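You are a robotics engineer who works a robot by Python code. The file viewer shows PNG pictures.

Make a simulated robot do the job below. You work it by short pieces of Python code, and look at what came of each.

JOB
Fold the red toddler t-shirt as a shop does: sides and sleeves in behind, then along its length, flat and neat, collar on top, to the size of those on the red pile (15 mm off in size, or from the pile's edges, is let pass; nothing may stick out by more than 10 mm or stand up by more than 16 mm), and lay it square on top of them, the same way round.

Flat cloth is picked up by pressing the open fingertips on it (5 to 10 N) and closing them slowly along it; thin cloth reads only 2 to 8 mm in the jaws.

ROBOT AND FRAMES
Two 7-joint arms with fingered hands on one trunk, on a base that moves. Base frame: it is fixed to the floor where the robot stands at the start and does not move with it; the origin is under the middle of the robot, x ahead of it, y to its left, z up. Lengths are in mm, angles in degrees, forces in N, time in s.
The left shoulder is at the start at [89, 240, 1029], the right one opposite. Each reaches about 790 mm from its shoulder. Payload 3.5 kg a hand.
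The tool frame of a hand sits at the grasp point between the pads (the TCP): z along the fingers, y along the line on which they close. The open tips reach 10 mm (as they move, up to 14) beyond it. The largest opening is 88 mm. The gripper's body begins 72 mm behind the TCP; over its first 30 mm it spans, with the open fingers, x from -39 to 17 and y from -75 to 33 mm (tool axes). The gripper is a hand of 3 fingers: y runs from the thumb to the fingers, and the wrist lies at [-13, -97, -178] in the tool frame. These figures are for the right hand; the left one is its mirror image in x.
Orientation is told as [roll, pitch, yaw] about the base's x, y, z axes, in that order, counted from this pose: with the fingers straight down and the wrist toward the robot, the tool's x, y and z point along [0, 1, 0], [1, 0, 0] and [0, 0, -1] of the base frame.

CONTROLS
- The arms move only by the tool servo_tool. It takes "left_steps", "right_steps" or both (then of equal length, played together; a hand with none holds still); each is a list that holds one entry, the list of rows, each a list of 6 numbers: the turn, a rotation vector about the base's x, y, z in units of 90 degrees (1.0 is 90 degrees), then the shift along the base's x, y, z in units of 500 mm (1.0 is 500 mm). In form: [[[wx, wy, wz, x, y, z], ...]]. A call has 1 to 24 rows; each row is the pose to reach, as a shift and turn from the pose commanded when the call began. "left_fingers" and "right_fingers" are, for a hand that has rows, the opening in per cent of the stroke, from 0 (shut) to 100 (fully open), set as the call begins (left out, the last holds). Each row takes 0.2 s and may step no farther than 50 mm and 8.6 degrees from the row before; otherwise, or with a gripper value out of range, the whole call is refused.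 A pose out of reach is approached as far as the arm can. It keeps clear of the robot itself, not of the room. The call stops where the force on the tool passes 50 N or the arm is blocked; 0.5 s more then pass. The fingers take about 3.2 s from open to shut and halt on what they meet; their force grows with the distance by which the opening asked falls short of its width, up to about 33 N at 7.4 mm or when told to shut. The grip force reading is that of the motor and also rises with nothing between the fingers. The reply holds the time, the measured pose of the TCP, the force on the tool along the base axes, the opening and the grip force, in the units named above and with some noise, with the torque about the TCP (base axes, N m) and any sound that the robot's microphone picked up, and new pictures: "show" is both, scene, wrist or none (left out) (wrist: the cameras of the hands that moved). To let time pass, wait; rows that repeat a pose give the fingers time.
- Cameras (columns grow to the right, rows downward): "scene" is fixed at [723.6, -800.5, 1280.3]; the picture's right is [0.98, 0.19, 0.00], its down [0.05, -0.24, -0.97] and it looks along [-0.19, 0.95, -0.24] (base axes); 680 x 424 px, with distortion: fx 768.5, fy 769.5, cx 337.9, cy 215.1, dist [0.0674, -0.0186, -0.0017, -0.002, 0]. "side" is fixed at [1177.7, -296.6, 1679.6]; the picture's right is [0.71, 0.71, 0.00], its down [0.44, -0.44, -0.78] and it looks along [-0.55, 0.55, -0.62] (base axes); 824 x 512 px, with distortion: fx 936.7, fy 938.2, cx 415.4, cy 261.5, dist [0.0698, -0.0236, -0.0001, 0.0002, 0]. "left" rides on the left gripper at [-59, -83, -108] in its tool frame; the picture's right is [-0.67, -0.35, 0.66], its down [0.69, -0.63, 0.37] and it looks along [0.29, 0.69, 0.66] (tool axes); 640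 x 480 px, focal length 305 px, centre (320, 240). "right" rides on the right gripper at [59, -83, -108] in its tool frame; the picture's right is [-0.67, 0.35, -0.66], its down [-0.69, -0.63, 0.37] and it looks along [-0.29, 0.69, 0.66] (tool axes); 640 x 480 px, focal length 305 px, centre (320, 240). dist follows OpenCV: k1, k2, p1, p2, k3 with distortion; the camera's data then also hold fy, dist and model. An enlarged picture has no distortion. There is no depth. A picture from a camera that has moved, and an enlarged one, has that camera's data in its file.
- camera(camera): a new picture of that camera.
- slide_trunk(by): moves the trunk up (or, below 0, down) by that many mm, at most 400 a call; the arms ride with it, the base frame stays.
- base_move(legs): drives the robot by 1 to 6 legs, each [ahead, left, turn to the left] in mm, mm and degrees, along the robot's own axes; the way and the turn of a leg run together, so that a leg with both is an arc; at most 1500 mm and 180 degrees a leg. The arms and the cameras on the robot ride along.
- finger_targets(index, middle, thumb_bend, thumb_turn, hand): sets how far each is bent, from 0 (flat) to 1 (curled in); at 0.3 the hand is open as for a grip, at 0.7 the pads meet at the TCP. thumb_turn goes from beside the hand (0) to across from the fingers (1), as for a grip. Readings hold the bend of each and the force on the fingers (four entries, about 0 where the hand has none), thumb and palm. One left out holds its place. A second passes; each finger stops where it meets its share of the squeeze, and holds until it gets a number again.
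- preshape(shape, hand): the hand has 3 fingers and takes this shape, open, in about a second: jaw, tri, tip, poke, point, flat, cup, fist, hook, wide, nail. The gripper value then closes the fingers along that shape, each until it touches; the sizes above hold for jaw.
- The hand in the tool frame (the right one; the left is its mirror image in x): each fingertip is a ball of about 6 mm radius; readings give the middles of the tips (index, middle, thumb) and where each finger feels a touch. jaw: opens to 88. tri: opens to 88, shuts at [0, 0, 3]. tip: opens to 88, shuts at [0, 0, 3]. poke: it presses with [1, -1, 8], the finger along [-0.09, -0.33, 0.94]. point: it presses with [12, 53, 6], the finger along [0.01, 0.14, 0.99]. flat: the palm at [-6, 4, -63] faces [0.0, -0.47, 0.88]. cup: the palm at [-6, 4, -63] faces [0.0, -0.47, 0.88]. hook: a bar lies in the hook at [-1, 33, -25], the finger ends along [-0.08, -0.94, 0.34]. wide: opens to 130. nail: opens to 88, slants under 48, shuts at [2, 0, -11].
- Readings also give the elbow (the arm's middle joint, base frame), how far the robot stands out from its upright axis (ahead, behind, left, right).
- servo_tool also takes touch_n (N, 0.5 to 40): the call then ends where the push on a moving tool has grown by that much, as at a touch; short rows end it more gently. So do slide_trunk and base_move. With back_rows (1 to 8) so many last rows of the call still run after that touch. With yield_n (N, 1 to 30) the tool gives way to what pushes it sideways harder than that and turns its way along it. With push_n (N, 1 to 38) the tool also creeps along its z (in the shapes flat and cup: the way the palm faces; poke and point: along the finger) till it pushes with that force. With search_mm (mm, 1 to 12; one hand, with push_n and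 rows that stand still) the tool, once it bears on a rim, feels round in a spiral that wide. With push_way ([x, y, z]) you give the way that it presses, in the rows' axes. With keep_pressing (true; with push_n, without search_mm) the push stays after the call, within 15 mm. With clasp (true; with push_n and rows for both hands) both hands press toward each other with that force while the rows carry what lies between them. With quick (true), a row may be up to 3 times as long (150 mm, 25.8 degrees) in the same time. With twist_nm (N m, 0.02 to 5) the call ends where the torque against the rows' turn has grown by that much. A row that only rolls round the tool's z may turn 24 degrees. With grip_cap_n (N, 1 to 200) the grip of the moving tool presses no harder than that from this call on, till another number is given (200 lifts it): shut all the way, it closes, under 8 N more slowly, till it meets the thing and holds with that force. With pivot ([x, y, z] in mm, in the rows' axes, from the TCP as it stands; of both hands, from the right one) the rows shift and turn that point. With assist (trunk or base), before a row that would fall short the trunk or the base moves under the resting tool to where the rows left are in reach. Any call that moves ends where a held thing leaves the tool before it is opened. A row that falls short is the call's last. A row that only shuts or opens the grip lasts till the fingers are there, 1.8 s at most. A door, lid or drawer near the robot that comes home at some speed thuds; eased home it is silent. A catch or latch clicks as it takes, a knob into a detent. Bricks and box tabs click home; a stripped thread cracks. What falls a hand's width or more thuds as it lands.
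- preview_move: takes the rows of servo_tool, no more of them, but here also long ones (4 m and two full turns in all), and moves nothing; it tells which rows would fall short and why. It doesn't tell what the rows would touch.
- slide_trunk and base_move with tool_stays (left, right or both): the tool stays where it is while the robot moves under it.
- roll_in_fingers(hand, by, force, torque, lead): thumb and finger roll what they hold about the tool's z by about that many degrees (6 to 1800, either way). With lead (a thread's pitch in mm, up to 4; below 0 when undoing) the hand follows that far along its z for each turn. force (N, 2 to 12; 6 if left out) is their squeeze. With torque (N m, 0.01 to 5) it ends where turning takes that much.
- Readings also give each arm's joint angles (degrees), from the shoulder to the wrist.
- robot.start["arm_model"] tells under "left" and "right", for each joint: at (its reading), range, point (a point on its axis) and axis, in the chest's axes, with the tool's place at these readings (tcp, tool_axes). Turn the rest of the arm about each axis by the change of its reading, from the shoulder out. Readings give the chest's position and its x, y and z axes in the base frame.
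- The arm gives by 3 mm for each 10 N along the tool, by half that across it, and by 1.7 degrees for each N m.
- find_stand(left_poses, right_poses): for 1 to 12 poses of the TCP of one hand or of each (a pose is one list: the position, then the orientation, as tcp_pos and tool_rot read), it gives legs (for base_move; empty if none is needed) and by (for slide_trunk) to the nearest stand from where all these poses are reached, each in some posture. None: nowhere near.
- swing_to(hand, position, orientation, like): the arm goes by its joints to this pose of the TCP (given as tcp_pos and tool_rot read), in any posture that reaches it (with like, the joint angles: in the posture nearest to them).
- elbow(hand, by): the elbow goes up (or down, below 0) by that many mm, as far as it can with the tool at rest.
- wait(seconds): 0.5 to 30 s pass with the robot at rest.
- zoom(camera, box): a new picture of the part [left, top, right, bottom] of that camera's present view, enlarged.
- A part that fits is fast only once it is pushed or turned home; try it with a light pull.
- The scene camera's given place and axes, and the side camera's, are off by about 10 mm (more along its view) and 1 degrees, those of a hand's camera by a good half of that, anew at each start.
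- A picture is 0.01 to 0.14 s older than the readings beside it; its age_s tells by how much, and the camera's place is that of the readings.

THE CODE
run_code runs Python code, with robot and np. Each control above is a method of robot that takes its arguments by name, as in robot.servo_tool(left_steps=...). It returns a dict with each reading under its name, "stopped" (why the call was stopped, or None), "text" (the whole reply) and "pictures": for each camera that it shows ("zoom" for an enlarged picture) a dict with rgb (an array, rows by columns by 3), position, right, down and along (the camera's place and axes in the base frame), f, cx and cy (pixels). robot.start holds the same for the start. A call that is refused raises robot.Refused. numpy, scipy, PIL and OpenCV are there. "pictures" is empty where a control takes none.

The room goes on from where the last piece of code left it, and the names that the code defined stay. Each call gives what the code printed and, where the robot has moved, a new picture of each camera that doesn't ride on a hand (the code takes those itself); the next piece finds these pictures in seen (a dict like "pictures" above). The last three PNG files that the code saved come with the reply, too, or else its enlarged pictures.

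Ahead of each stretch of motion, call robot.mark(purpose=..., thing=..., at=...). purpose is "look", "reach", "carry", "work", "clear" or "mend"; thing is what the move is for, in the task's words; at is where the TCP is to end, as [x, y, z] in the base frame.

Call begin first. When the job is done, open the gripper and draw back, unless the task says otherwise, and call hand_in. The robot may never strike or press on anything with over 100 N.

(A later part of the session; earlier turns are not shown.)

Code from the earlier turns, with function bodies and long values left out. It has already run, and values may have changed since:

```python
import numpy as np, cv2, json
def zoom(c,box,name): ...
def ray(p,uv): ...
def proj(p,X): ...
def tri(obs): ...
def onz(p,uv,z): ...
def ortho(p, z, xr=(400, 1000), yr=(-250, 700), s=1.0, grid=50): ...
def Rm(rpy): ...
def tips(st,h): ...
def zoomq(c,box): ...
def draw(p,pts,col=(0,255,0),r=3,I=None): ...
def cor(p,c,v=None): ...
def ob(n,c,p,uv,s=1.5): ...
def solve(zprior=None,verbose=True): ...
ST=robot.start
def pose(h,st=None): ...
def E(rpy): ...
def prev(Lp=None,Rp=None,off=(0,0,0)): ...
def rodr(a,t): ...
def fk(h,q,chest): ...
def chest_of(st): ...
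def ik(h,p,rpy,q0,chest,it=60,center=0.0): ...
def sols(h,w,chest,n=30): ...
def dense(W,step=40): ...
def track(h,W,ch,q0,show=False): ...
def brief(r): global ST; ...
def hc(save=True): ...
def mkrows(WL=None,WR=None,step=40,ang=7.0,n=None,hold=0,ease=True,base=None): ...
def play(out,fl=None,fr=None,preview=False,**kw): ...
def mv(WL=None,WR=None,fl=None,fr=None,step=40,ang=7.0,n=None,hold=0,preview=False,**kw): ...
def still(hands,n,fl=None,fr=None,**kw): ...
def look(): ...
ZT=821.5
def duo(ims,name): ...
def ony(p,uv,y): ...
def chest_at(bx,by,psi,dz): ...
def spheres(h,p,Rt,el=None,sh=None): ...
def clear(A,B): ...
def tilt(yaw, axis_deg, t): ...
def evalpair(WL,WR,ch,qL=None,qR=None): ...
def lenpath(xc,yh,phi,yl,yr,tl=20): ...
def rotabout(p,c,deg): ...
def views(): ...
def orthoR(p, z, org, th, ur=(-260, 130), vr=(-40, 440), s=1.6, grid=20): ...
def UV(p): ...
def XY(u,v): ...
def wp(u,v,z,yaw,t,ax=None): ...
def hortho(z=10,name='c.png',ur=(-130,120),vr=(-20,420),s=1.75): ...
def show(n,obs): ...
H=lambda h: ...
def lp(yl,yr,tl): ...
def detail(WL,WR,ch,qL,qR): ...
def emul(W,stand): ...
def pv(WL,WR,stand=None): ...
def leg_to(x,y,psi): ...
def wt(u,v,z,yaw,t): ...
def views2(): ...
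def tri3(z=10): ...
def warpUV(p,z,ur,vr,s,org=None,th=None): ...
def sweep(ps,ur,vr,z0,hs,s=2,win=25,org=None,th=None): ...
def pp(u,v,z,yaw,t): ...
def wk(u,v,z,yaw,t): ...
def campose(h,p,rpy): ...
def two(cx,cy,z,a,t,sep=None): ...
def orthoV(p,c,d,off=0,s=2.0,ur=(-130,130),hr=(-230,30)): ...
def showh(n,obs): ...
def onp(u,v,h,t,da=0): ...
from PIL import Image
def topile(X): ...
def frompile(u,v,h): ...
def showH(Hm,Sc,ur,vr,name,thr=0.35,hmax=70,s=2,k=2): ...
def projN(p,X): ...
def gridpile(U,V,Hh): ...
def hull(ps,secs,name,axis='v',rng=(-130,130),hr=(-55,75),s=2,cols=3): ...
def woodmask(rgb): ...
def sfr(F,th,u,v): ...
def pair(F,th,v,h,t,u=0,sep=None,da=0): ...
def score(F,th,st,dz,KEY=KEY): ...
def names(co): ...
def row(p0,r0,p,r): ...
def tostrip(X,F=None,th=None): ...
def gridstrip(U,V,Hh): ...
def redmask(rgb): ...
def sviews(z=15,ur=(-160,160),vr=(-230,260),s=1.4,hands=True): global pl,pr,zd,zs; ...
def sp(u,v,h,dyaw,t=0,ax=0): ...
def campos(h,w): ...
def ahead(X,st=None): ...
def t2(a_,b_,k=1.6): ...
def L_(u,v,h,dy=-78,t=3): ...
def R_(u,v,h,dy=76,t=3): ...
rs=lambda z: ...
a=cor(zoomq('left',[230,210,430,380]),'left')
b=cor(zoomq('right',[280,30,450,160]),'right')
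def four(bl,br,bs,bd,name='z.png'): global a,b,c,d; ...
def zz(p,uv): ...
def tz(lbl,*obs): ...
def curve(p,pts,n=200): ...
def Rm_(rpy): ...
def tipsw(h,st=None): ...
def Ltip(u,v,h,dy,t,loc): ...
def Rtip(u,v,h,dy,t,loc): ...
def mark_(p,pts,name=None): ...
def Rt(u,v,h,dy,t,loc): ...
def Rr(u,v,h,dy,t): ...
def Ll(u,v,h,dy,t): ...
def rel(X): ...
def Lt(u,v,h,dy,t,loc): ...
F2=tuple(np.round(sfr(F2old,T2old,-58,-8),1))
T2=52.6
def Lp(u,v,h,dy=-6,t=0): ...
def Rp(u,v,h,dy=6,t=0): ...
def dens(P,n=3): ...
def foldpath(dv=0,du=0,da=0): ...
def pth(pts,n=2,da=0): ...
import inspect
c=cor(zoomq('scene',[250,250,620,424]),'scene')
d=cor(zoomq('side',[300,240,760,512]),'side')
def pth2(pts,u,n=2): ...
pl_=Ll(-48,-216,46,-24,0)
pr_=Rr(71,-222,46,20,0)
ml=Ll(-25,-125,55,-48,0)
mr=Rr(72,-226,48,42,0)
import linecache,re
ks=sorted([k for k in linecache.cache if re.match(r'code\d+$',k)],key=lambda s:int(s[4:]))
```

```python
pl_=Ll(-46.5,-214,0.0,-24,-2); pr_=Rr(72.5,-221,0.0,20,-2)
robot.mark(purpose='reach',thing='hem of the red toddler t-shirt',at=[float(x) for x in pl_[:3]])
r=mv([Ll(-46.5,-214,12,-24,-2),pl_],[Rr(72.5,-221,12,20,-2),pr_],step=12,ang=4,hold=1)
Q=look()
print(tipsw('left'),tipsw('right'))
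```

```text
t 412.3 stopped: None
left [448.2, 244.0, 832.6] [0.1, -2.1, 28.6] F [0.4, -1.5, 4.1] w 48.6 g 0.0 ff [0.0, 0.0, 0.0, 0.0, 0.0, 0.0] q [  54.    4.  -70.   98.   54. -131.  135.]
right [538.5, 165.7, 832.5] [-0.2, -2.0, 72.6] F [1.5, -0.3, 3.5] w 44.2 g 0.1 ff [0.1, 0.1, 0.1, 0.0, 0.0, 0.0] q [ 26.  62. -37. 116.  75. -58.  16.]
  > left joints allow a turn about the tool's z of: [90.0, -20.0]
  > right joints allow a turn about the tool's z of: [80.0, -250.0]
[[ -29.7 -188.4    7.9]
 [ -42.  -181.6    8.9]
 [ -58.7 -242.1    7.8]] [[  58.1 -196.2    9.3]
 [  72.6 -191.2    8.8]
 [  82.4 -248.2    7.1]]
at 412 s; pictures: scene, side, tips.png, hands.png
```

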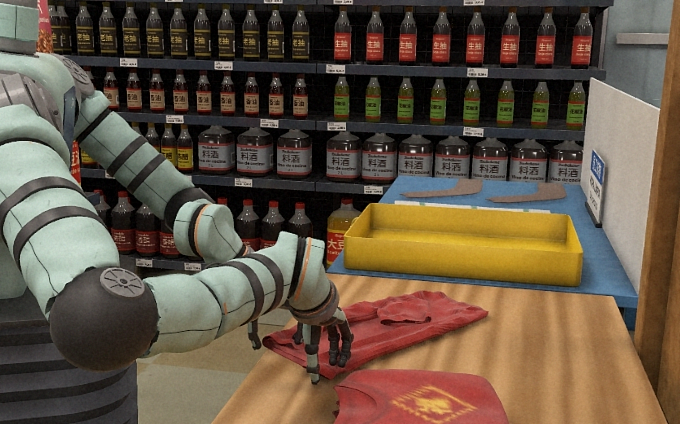

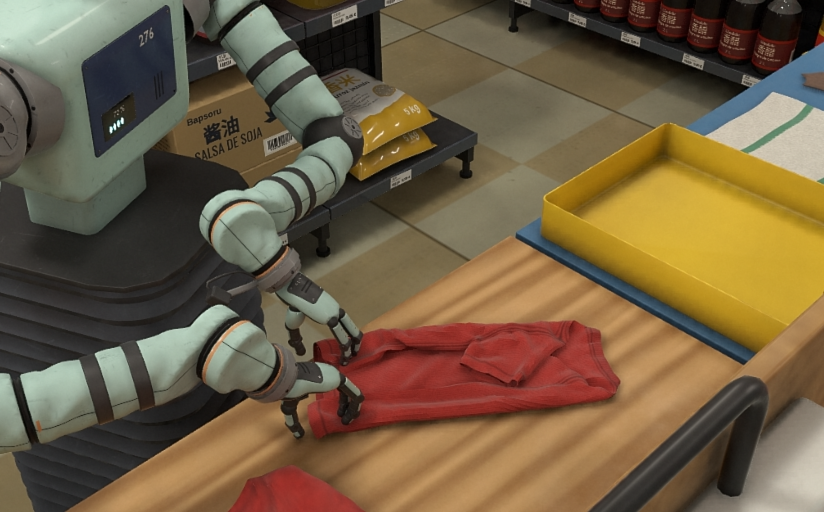

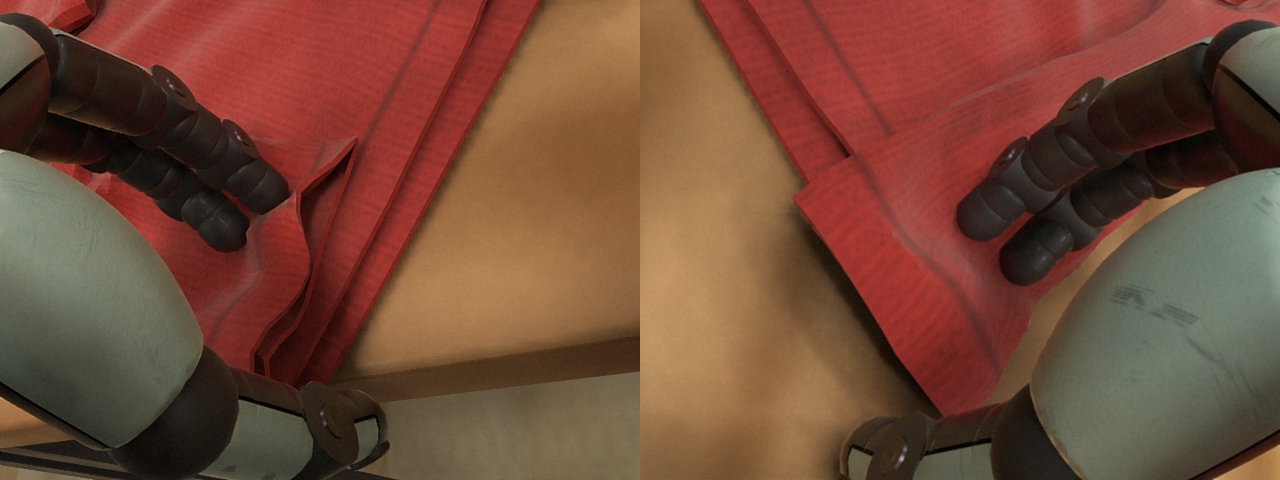

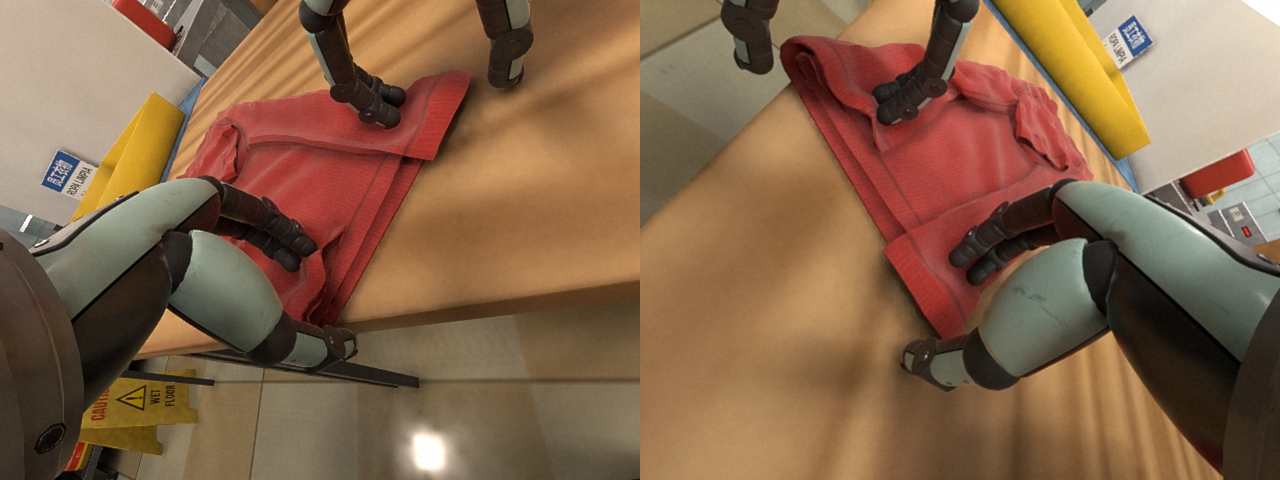

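```python
robot.mark(purpose='work',thing='red toddler t-shirt, pinch the hem corners',at=[float(x) for x in Ll(-45,-210,-0.5,-24,-3)[:3]])
A=[(0,-2.6),(1.5,-3.2),(3,-3.4),(4.5,-3.2),(5.5,-2.5),(6,-1.5),(6,-1),(6,-1)]
BL=np.array([Ll(-46.5+d*0.2,-214+d,0.4,-24,t) for d,t in A]); BR=np.array([Rr(72.5-d*0.15,-221+d,0.5,20,t+0.5) for d,t in A])
r=play({'left':BL,'right':BR},fl=0,fr=0,push_n=6.5,grip_cap_n=14)
Q=look()
print(tipsw('left'),tipsw('right'),ST['left_fingertips'],ST['right_fingertips'])
```

```text
t 414.4 stopped: None
left [453.3, 248.2, 833.3] [-0.1, -1.1, 28.6] F [3.1, -0.6, 6.5] w 0.0 g 0.0 ff [0.0, 0.0, 0.1, 0.0, 0.0, 0.0] q [  54.    4.  -69.   97.   54. -129.  134.]
right [541.8, 172.5, 834.1] [-0.1, -0.7, 72.7] F [-0.4, 2.5, 8.6] w 0.0 g 4.7 ff [0.0, 0.0, 0.0, 0.0, 0.0, 0.0] q [ 29.  61. -38. 115.  76. -60.  17.]
  > left joints allow a turn about the tool's z of: [200.0, -30.0]
  > right joints allow a turn about the tool's z of: [80.0, -250.0]
[[ -36.7 -200.2    9.8]
 [ -50.8 -197.7    7.6]
 [ -47.6 -213.8    8.7]] [[  64.  -211.7    8.4]
 [  78.9 -205.7    8.3]
 [  73.5 -221.1    8.1]] [[-5.0, 10.1, 2.2], [8.9, 6.6, 4.3], [-0.6, -6.8, 3.0]] [[5.8, 4.3, 4.2], [-10.3, 4.8, 4.4], [0.1, -7.8, 4.4]]
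at 415 s; pictures: scene, side, tips.png, hands.png
```

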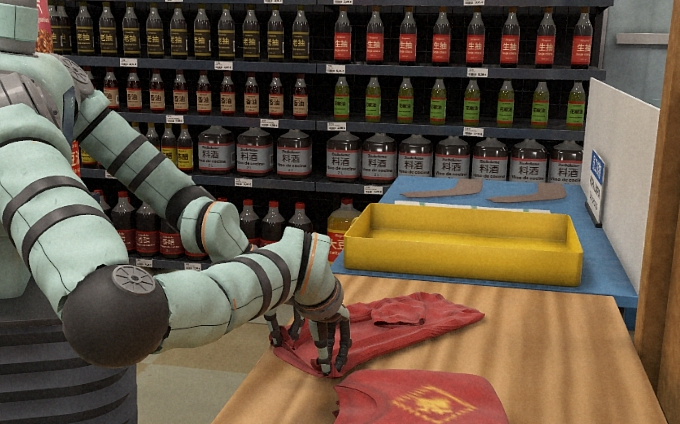

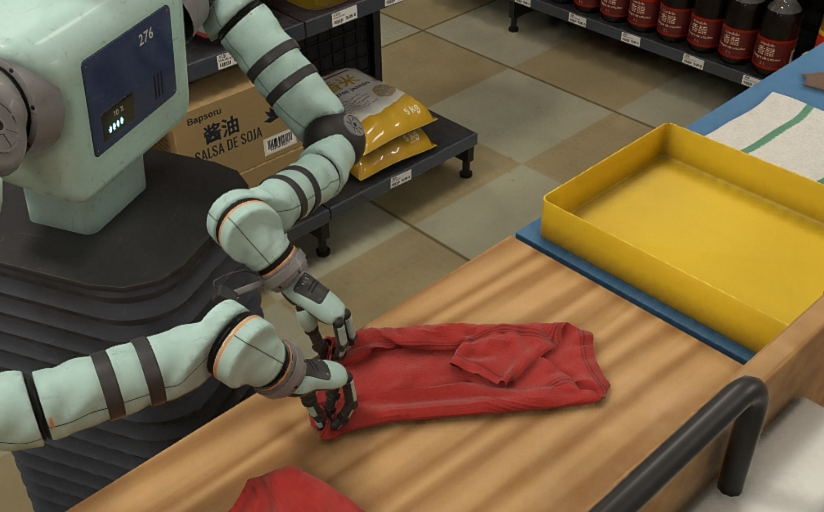

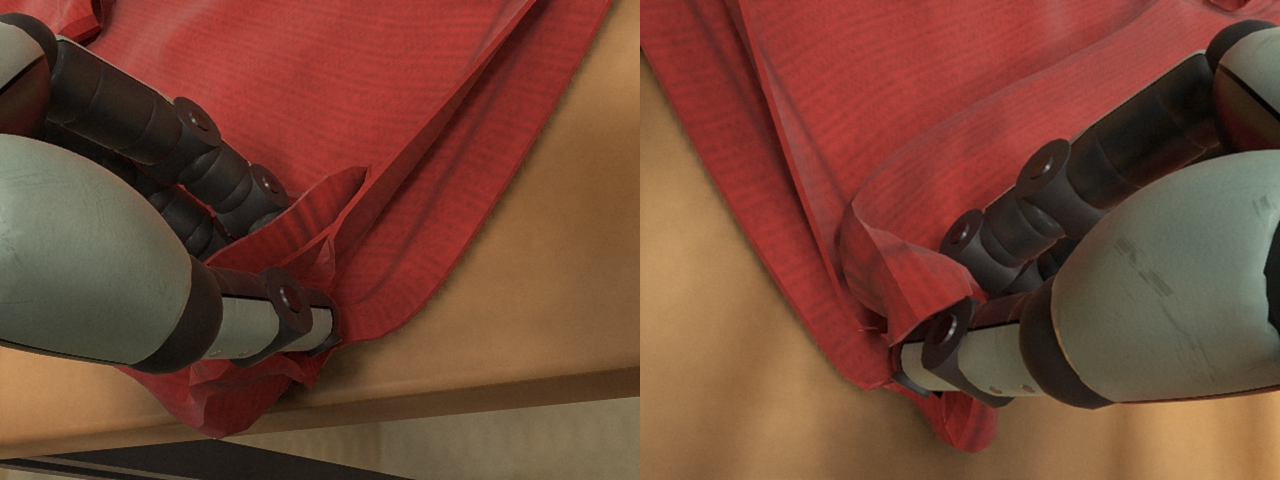

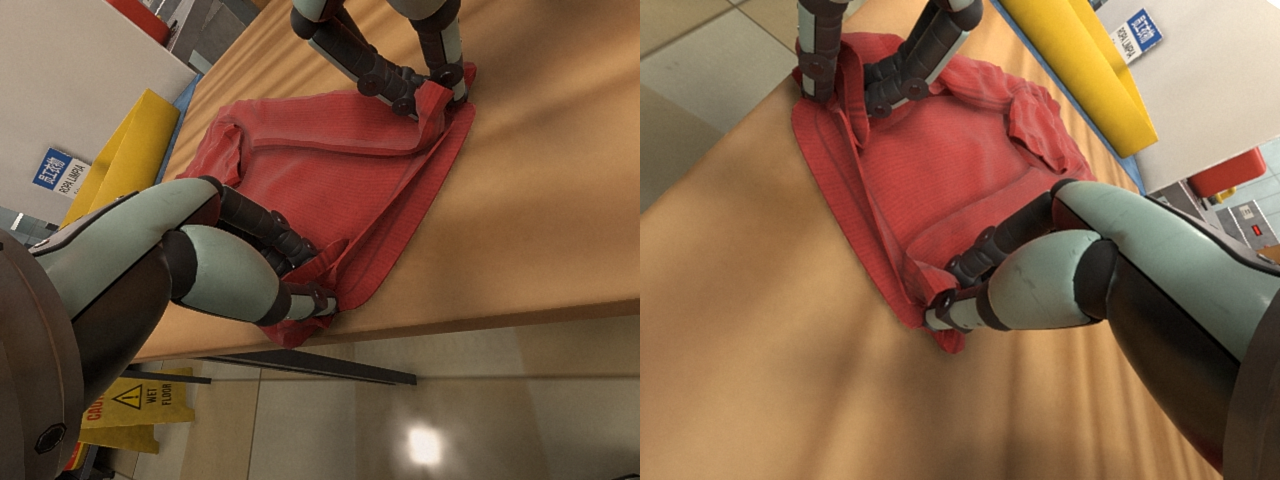

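```python
robot.mark(purpose='work',thing='red toddler t-shirt, fold along its length',at=[float(x) for x in Ll(-47,-190,55,-24,8)[:3]])
r=mv([Ll(-45.5,-207,20,-24,2),Ll(-47,-192,55,-24,8)],[Rr(72,-213,20,20,2),Rr(73,-197,55,20,8)],step=13,ang=4)
Q=look()
print(tipsw('left'),tipsw('right'),ST['left_fingertips'],ST['right_fingertips'])
c=cor(zoomq('scene',[240,270,500,400]),'scene'); d=cor(zoomq('side',[270,280,640,460]),'side')
Image.fromarray(np.hstack([rs(c),rs(d)])).save('z.png')
```

```text
t 416.5 stopped: None
left [460.8, 260.6, 883.8] [0.1, 8.1, 28.5] F [1.2, -0.8, -0.6] w 0.0 g 14.6 ff [0.0, 0.0, 0.0, 0.1, 0.0, 0.1] q [  60.    6.  -60.   99.   75. -138.  136.]
right [553.9, 183.7, 882.9] [0.0, 8.0, 72.3] F [1.1, 0.3, 1.1] w 0.0 g 14.5 ff [0.0, 0.0, 0.0, 0.0, 0.1, 0.0] q [ 43.  61. -42. 114.  88. -76.  28.]
  > left joints allow a turn about the tool's z of: [190.0, -20.0]
  > right joints allow a turn about the tool's z of: [60.0, -120.0]
[[ -38.4 -187.3   58.8]
 [ -55.5 -184.2   58.7]
 [ -47.7 -197.2   59.8]] [[  68.1 -197.7   57.3]
 [  82.7 -191.1   56.6]
 [  75.9 -204.7   58.8]] [[-5.5, 9.1, 2.2], [11.4, 5.0, 2.9], [-1.0, -3.8, 3.1]] [[5.4, 2.3, 3.8], [-10.6, 3.7, 4.3], [0.4, -7.0, 3.6]]
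at 416 s; pictures: scene, side, tips.png, hands.png, z.png
```

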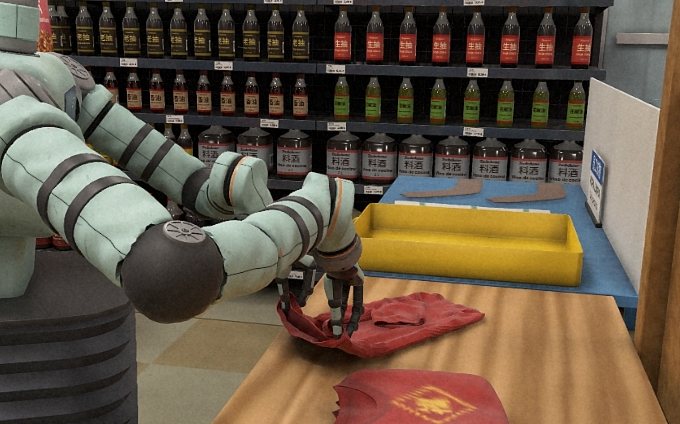

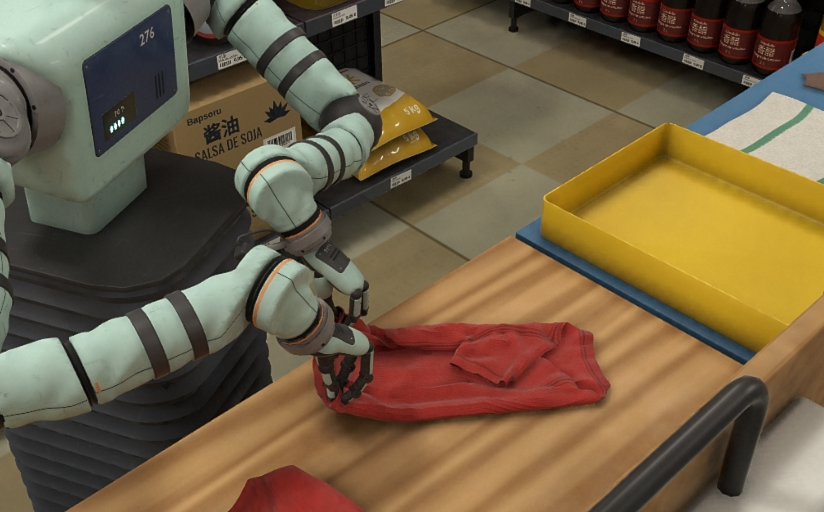

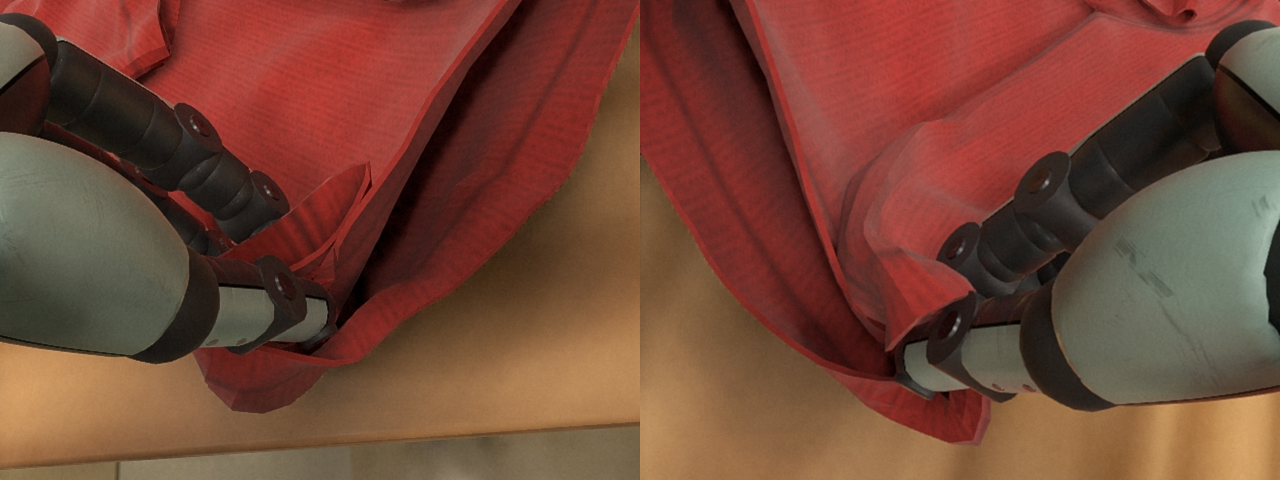

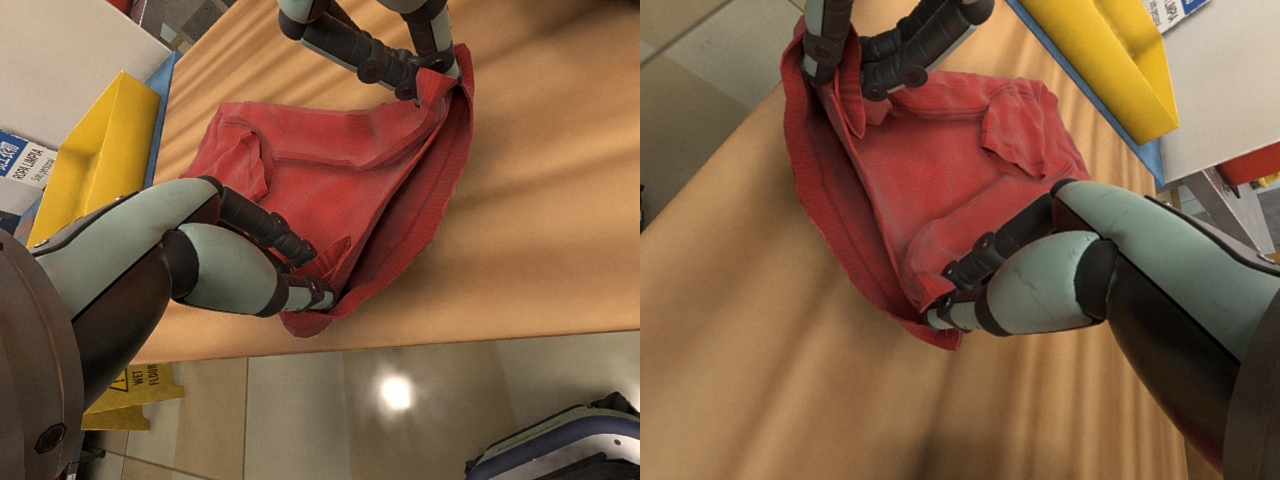

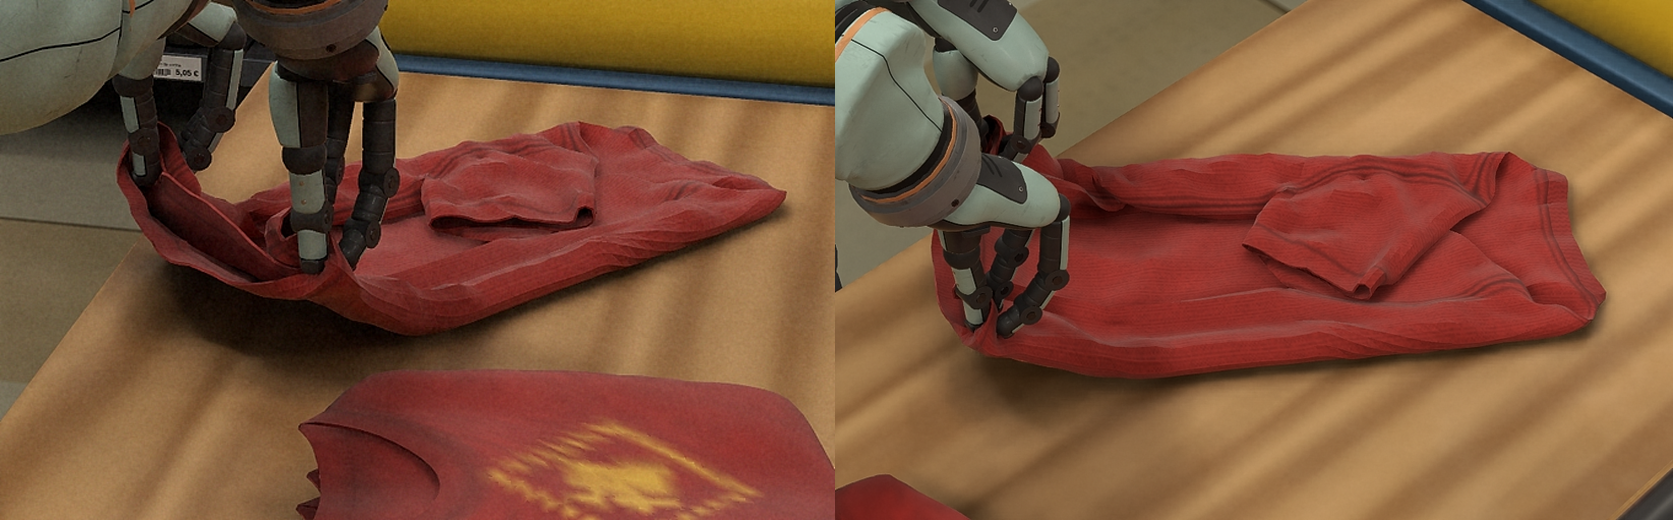

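```python
tz('R neck pt',(c,(786,192)),(d,(1606-835,293)))
tz('L neck pt',(c,(632,128)),(d,(1565-835,177)))
tz('L shoulder',(c,(580,122)),(d,(1510-835,151)))
for nm,uv,z in [('Rneck',(1606-835,293),5),('Rsh',(1594-835,320),5),('Lneck',(1565-835,177),8),('Lsh',(1510-835,151),13),('Redge',(1400-835,352),6),('Redge',(1250-835,370),6),('Ledge',(1380-835,156),15),('Ledge',(1200-835,156),15)]:
    print(nm,tostrip(onz(*zz(d,uv),ZT+z)))
def LR(v,h,t,du=0): return Ll(-48+du,v+2,h,-24,t),Rr(72+du,v-2,h,20,t)
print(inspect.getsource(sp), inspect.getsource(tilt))
```

```text
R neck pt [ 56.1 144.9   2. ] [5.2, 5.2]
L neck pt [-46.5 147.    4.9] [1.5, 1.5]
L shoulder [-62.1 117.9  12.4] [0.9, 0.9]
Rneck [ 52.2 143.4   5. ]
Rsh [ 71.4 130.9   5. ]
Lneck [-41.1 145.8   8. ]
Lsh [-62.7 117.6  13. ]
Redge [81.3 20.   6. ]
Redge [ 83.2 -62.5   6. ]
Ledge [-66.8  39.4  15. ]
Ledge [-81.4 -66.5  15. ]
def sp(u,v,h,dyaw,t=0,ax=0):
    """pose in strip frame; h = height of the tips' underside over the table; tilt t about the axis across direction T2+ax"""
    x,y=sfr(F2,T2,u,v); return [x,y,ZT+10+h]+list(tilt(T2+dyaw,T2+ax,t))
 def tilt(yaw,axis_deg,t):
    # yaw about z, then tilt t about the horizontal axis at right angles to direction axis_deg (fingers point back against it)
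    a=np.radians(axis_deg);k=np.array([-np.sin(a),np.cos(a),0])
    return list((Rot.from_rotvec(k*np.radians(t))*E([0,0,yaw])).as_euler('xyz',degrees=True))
at 416 s; pictures: none, as the robot has not moved
```

```python
qL,qR=ST['left_joint angles'],ST['right_joint angles']
WL_,WR_=pth2([(-194,55,8),(-160,84,12),(-120,106,16)],12,1)
detail(WL_,WR_,chest_of(ST),qL,qR)
x0,y0,p0=ST['robot x, y, heading']
for D in (165,180):
    st=(x0+D*np.cos(np.radians(T2)),y0+D*np.sin(np.radians(T2)),25); print(D,np.round(st))
    WL2,WR2=pth2([(-120+D,106,16),(85,70,24),(103,30,30),(108,14,32),(135,14,32),(150,40,25)],8,1)
    detail(WL2,WR2,chest_at(*st,140),qL,qR)
```

```text
[460. 260. 886.] [  59.    8.  -60.  101.   71. -133.  134.] 0 31 [ 313.  206. -142.] | [ 44.  61. -42. 111.  91. -76.  26.] 0 33 | 18
[480. 287. 916.] [  62.   11.  -53.  100.   78. -132.  129.] 0 32 [ 324.  219. -123.] | [ 54.  56. -45. 103.  99. -84.  29.] 0 41 | 18
[505. 319. 938.] [  64.   13.  -47.   95.   82. -129.  121.] 0 35 [ 333.  230. -106.] | [ 64.  50. -48.  91. 106. -91.  29.] 0 53 | 18
165 [159. 306.  25.]
[602. 452. 938.] [  64.   14.  -47.   96.   82. -129.  122.] 0 35 [ 333.  231. -106.] | [ 64.  51. -48.  92. 105. -91.  29.] 0 52 | 18
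[626. 484. 902.] [  61.   14.  -42.   84.   78. -117.  105.] 0 37 [ 327.  237. -119.] | [ 69.  39. -53.  70. 108. -95.  23.] 0 56 | 18
[637. 499. 862.] [  60.   12.  -40.   73.   77. -108.   93.] 0 35 [ 323.  234. -127.] | [ 72.  28. -55.  50. 108. -97.  15.] 0 48 | 18
[640. 502. 846.] [  59.   12.  -39.   69.   76. -105.   89.] 0 35 [ 322.  230. -130.] | [ 74.  24. -55.  40. 108. -96.  11.] 0 38 | 18
[656. 524. 846.] [  62.   12.  -38.   62.   76. -101.   83.] 0 35 [ 328.  226. -117.] | [ 84.   9. -54.   7. 107. -92.  -8.] 6 5 | 18
[665. 536. 872.] [  63.   14.  -39.   67.   73. -104.   86.] 0 37 [ 332.  234. -108.] | [ 170.   37.   39.    2.  164. -164. -172.] 1304 0 | 18
180 [168. 318.  25.]
[611. 464. 938.] [  64.   14.  -47.   96.   82. -129.  122.] 0 35 [ 333.  231. -106.] | [ 64.  51. -48.  92. 105. -91.  29.] 0 52 | 18
[626. 484. 902.] [  61.   13.  -43.   86.   79. -119.  108.] 0 36 [ 325.  237. -122.] | [ 68.  41. -53.  75. 108. -95.  25.] 0 56 | 18
[637. 499. 862.] [  59.   12.  -41.   76.   77. -109.   96.] 0 35 [ 320.  234. -133.] | [ 70.  32. -55.  57. 108. -97.  19.] 0 55 | 18
[640. 502. 846.] [  58.   12.  -40.   72.   76. -106.   92.] 0 35 [ 318.  232. -135.] | [ 71.  28. -56.  49. 108. -97.  15.] 0 47 | 18
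[656. 524. 846.] [  60.   12.  -39.   66.   76. -103.   86.] 0 35 [ 325.  229. -124.] | [ 77.  19. -55.  30. 107. -95.   6.] 0 28 | 18
[665. 536. 872.] [  62.   14.  -40.   71.   73. -106.   90.] 0 37 [ 329.  236. -114.] | [ 75.  25. -54.  43. 106. -91.   9.] 0 41 | 18
at 416 s; pictures: none, as the robot has not moved
```

```python
w1=pair(F2,T2,-160,84,12,11.5); w2=pair(F2,T2,-120,106,16,10.5)
robot.mark(purpose='work',thing='red toddler t-shirt, fold along its length',at=[float(x) for x in pair(F2,T2,60,106,16,10)[0][:3]])
r=mv([w1[0],w2[0]],[w1[1],w2[1]],step=20,ang=4)
if not r['stopped']:
    r=robot.base_move(legs=[[180*np.cos(np.radians(T2-25)),180*np.sin(np.radians(T2-25)),0]]);brief(r)
print(ST['robot x, y, heading'])
Q=look()
print(tipsw('left'),tipsw('right'))
c=cor(zoomq('scene',[290,240,530,390]),'scene'); d=cor(zoomq('side',[380,250,680,440]),'side')
Image.fromarray(np.hstack([rs(c),rs(d)])).save('z.png')
```

```text
t 418.2 stopped: None
left [503.3, 319.9, 938.2] [-6.8, 14.9, 27.7] F [1.4, -1.0, 0.7] w 0.0 g 14.1 ff [0.1, 0.1, 0.1, 0.0, 0.0, 0.1] q [  69.   17.  -52.   96.   85. -124.  123.]
right [598.2, 247.5, 937.5] [5.7, 15.2, 73.5] F [0.9, 1.6, 2.6] w 0.0 g 14.3 ff [0.0, 0.0, 0.0, 0.0, 0.0, 0.0] q [ 64.  51. -48.  92. 106. -91.  30.]
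  > left joints allow a turn about the tool's z of: [150.0, -70.0]
  > right joints allow a turn about the tool's z of: [80.0, -80.0]
t 420.3 stopped: None
left [613.3, 464.6, 937.4] [-6.7, 14.8, 27.7] F [1.0, -0.7, 0.6] w 0.0 g 14.1 ff [0.0, 0.0, 0.1, 0.1, 0.0, 0.0] q [  69.   17.  -52.   96.   85. -124.  123.]
right [707.5, 392.0, 937.8] [5.7, 15.1, 73.5] F [1.2, 0.5, 1.5] w 0.0 g 13.8 ff [0.1, 0.1, 0.1, 0.1, 0.0, 0.1] q [ 64.  51. -48.  93. 106. -91.  30.]
[165.7, 314.6, 25.1]
[[-41.   66.9 112.1]
 [-58.1  69.7 110.6]
 [-50.3  57.1 114. ]] [[ 63.4  60.5 112.6]
 [ 77.9  66.9 110.2]
 [ 71.3  53.8 114.7]]
at 420 s; pictures: scene, side, tips.png, hands.png, z.png
```

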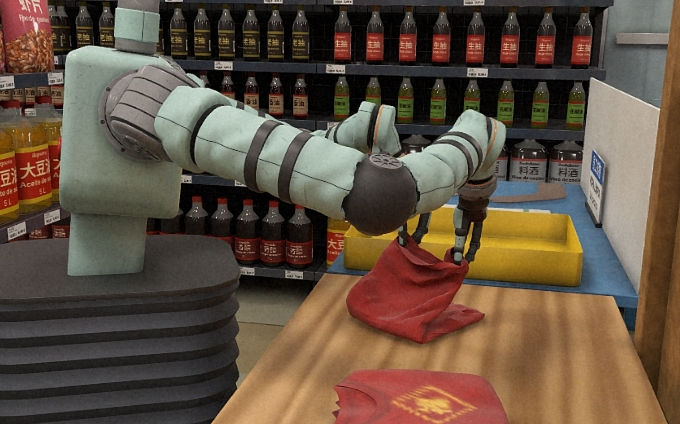

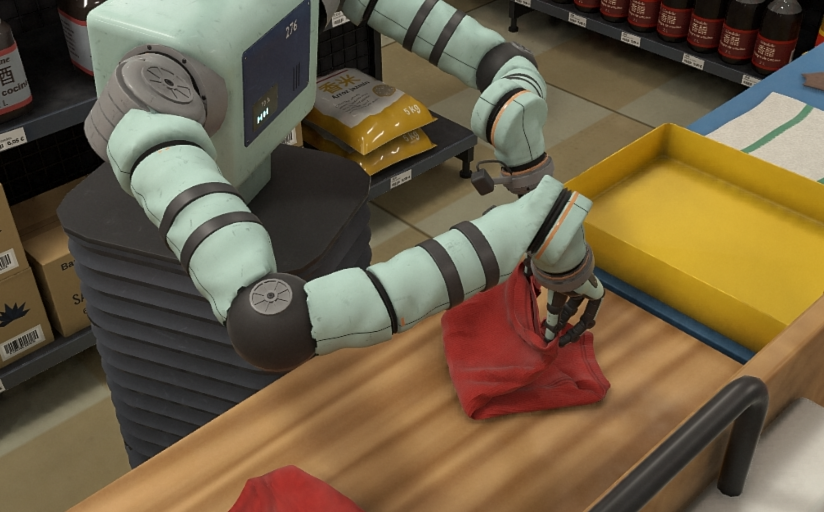

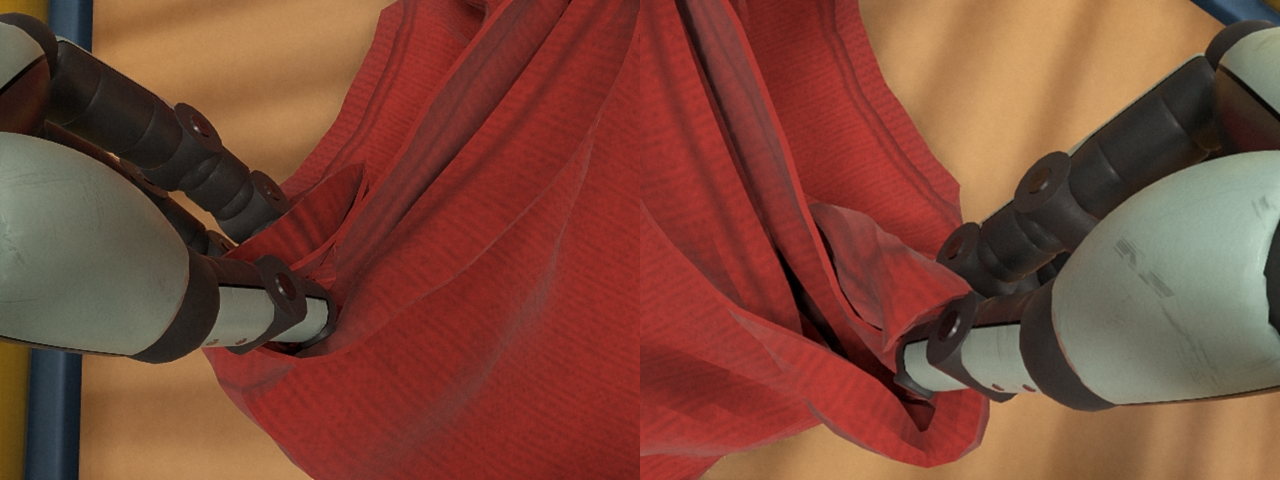

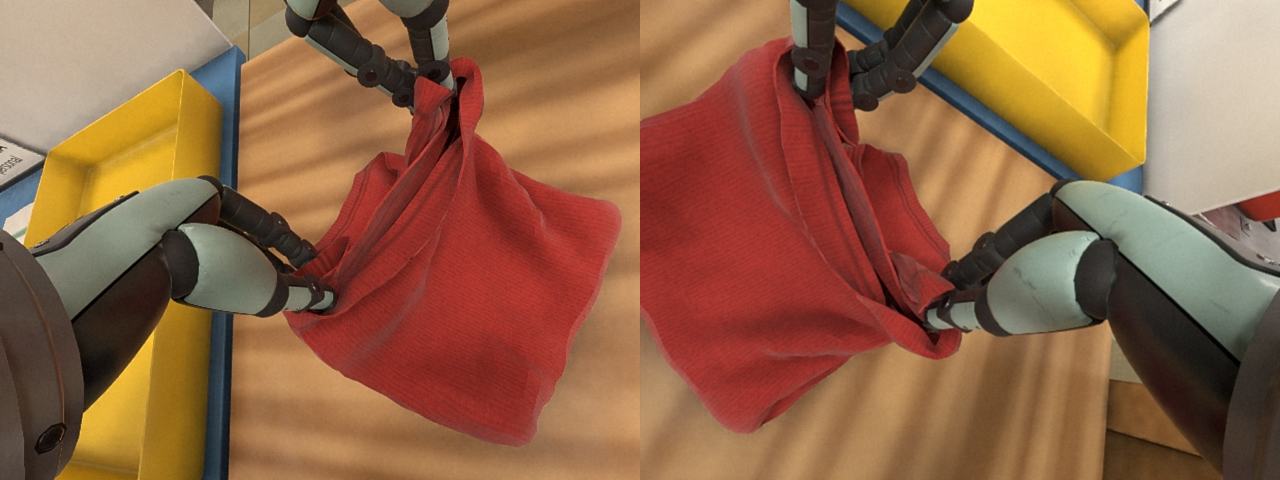

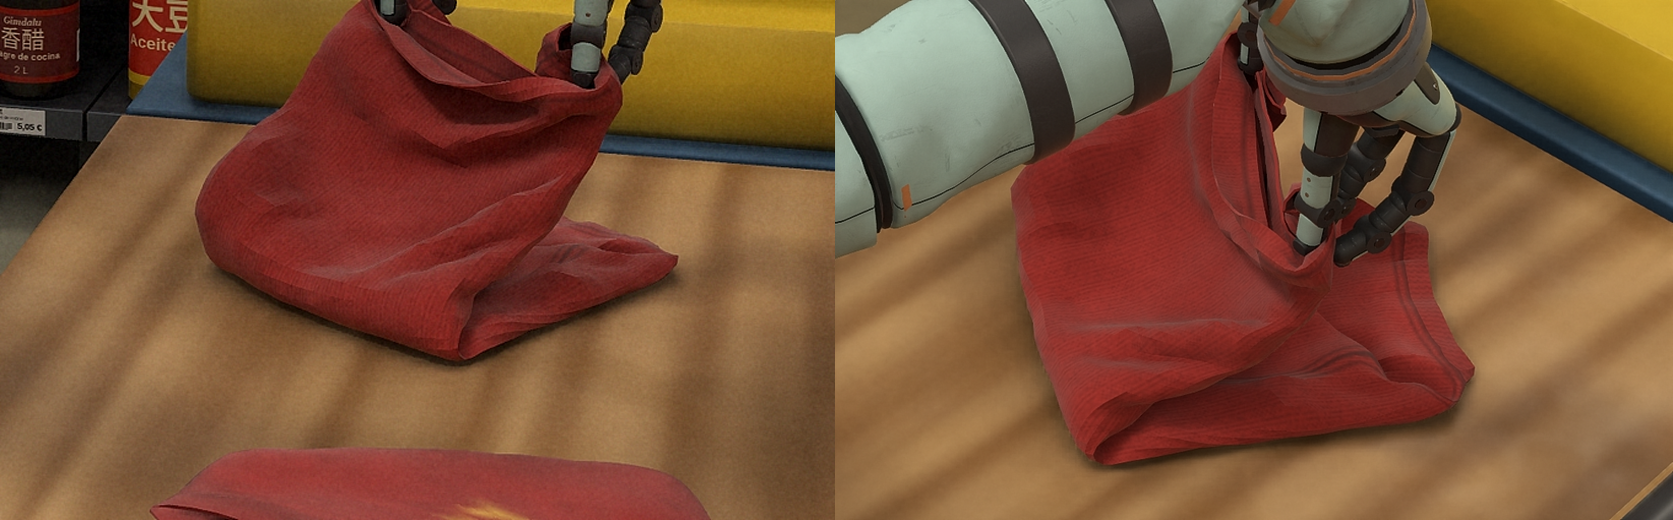

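```python
pl=cor(Q['left'],'left'); pr=cor(Q['right'],'right')
tz('R fold corner',(c,(463,358)),(d,(1100-835,463)))
tz('R neck',(c,(678,258)),(d,(1474-835,372)))
sviews(z=12,ur=(-130,130),vr=(-110,200),s=2.0)
```

```text
R fold corner [ 84.7 -37.4   2.7] [0.1, 0.1]
R neck [ 57.3 144.4   1.1] [5.0, 5.0]
at 420 s; pictures: o.png
```

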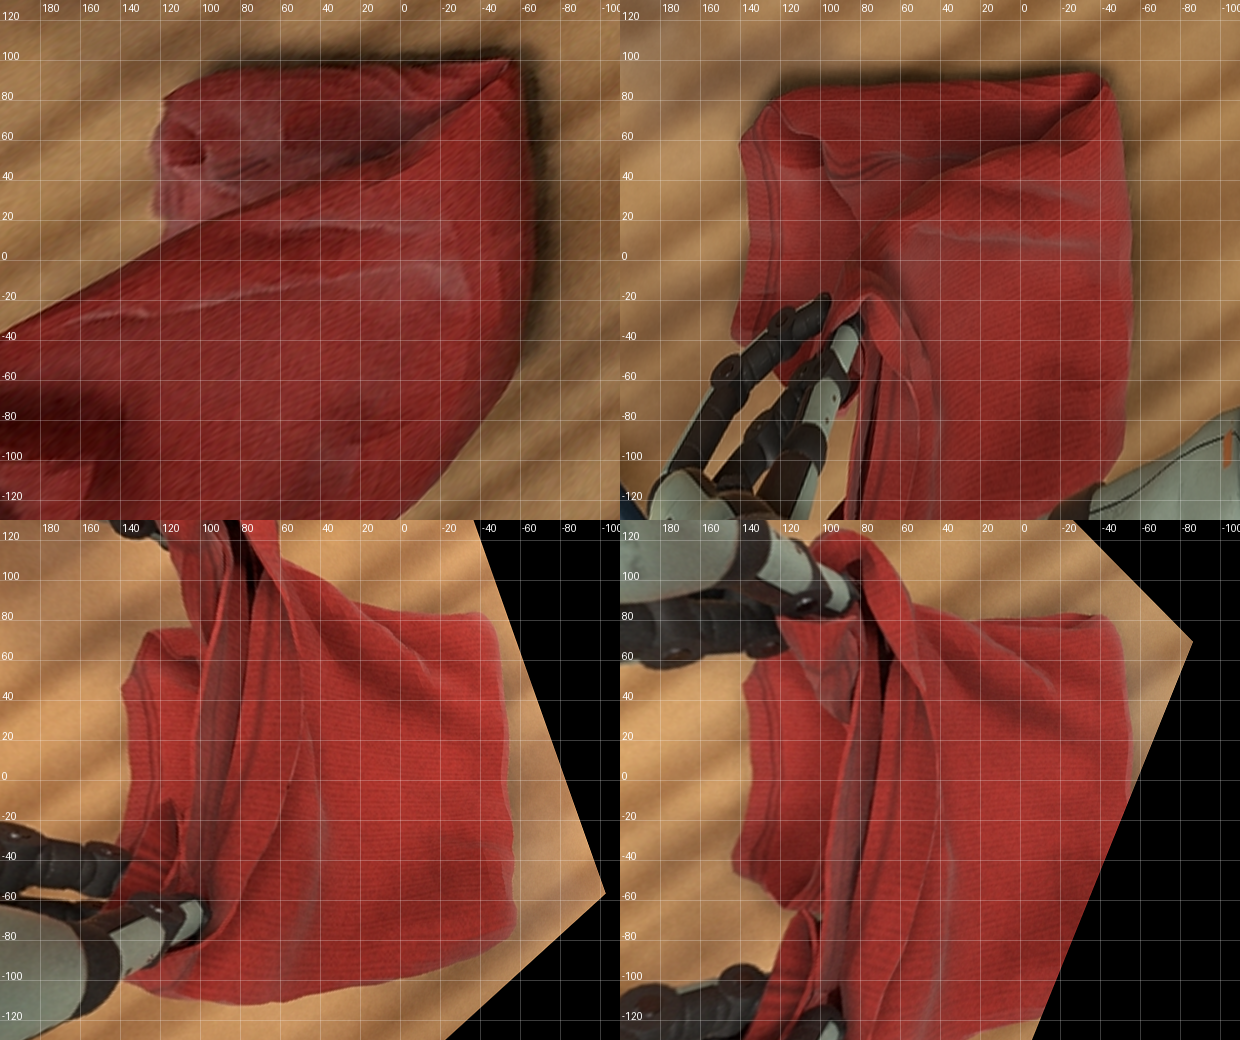

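```python
def P2(vl,vr,h,t,ul=-51,ur=69): return sp(ul,vl,h,-24,t),sp(ur,vr,h,20,t)
W=[P2(88,82,72,23,-50,70),P2(106,98,38,29,-50.5,70)]
robot.mark(purpose='work',thing='red toddler t-shirt, fold along its length',at=[float(x) for x in P2(114,108,12,30)[0][:3]])
r=mv([w[0] for w in W],[w[1] for w in W],step=16,ang=4)
Q=look()
print(tipsw('left'),tipsw('right'))
sviews(z=15,ur=(-130,130),vr=(-110,200),s=2.0)
c=cor(zoomq('scene',[320,255,520,365]),'scene'); d=cor(zoomq('side',[410,280,660,440]),'side')
Image.fromarray(np.hstack([rs(c),rs(d)])).save('z.png')
```

```text
t 422.3 stopped: None
left [639.0, 500.4, 869.3] [-12.9, 26.4, 25.3] F [0.3, -0.9, 1.3] w 0.0 g 14.0 ff [0.0, 0.0, 0.0, 0.0, 0.1, 0.1] q [  62.   16.  -47.   78.   82. -106.   99.]
right [730.3, 420.3, 869.5] [10.5, 27.3, 75.3] F [-0.8, 0.9, -0.3] w 0.0 g 13.2 ff [0.0, 0.0, 0.0, 0.1, 0.0, 0.1] q [ 70.  35. -55.  63. 109. -97.  21.]
  > left joints allow a turn about the tool's z of: [100.0, -70.0]
  > right joints allow a turn about the tool's z of: [80.0, -30.0]
[[-42.3 109.9  42.9]
 [-59.4 112.4  40.8]
 [-51.7 100.9  47. ]] [[ 64.3  96.   44.5]
 [ 78.9 101.7  40.8]
 [ 72.2  90.   48.1]]
at 423 s; pictures: scene, side, hands.png, o.png, z.png
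```

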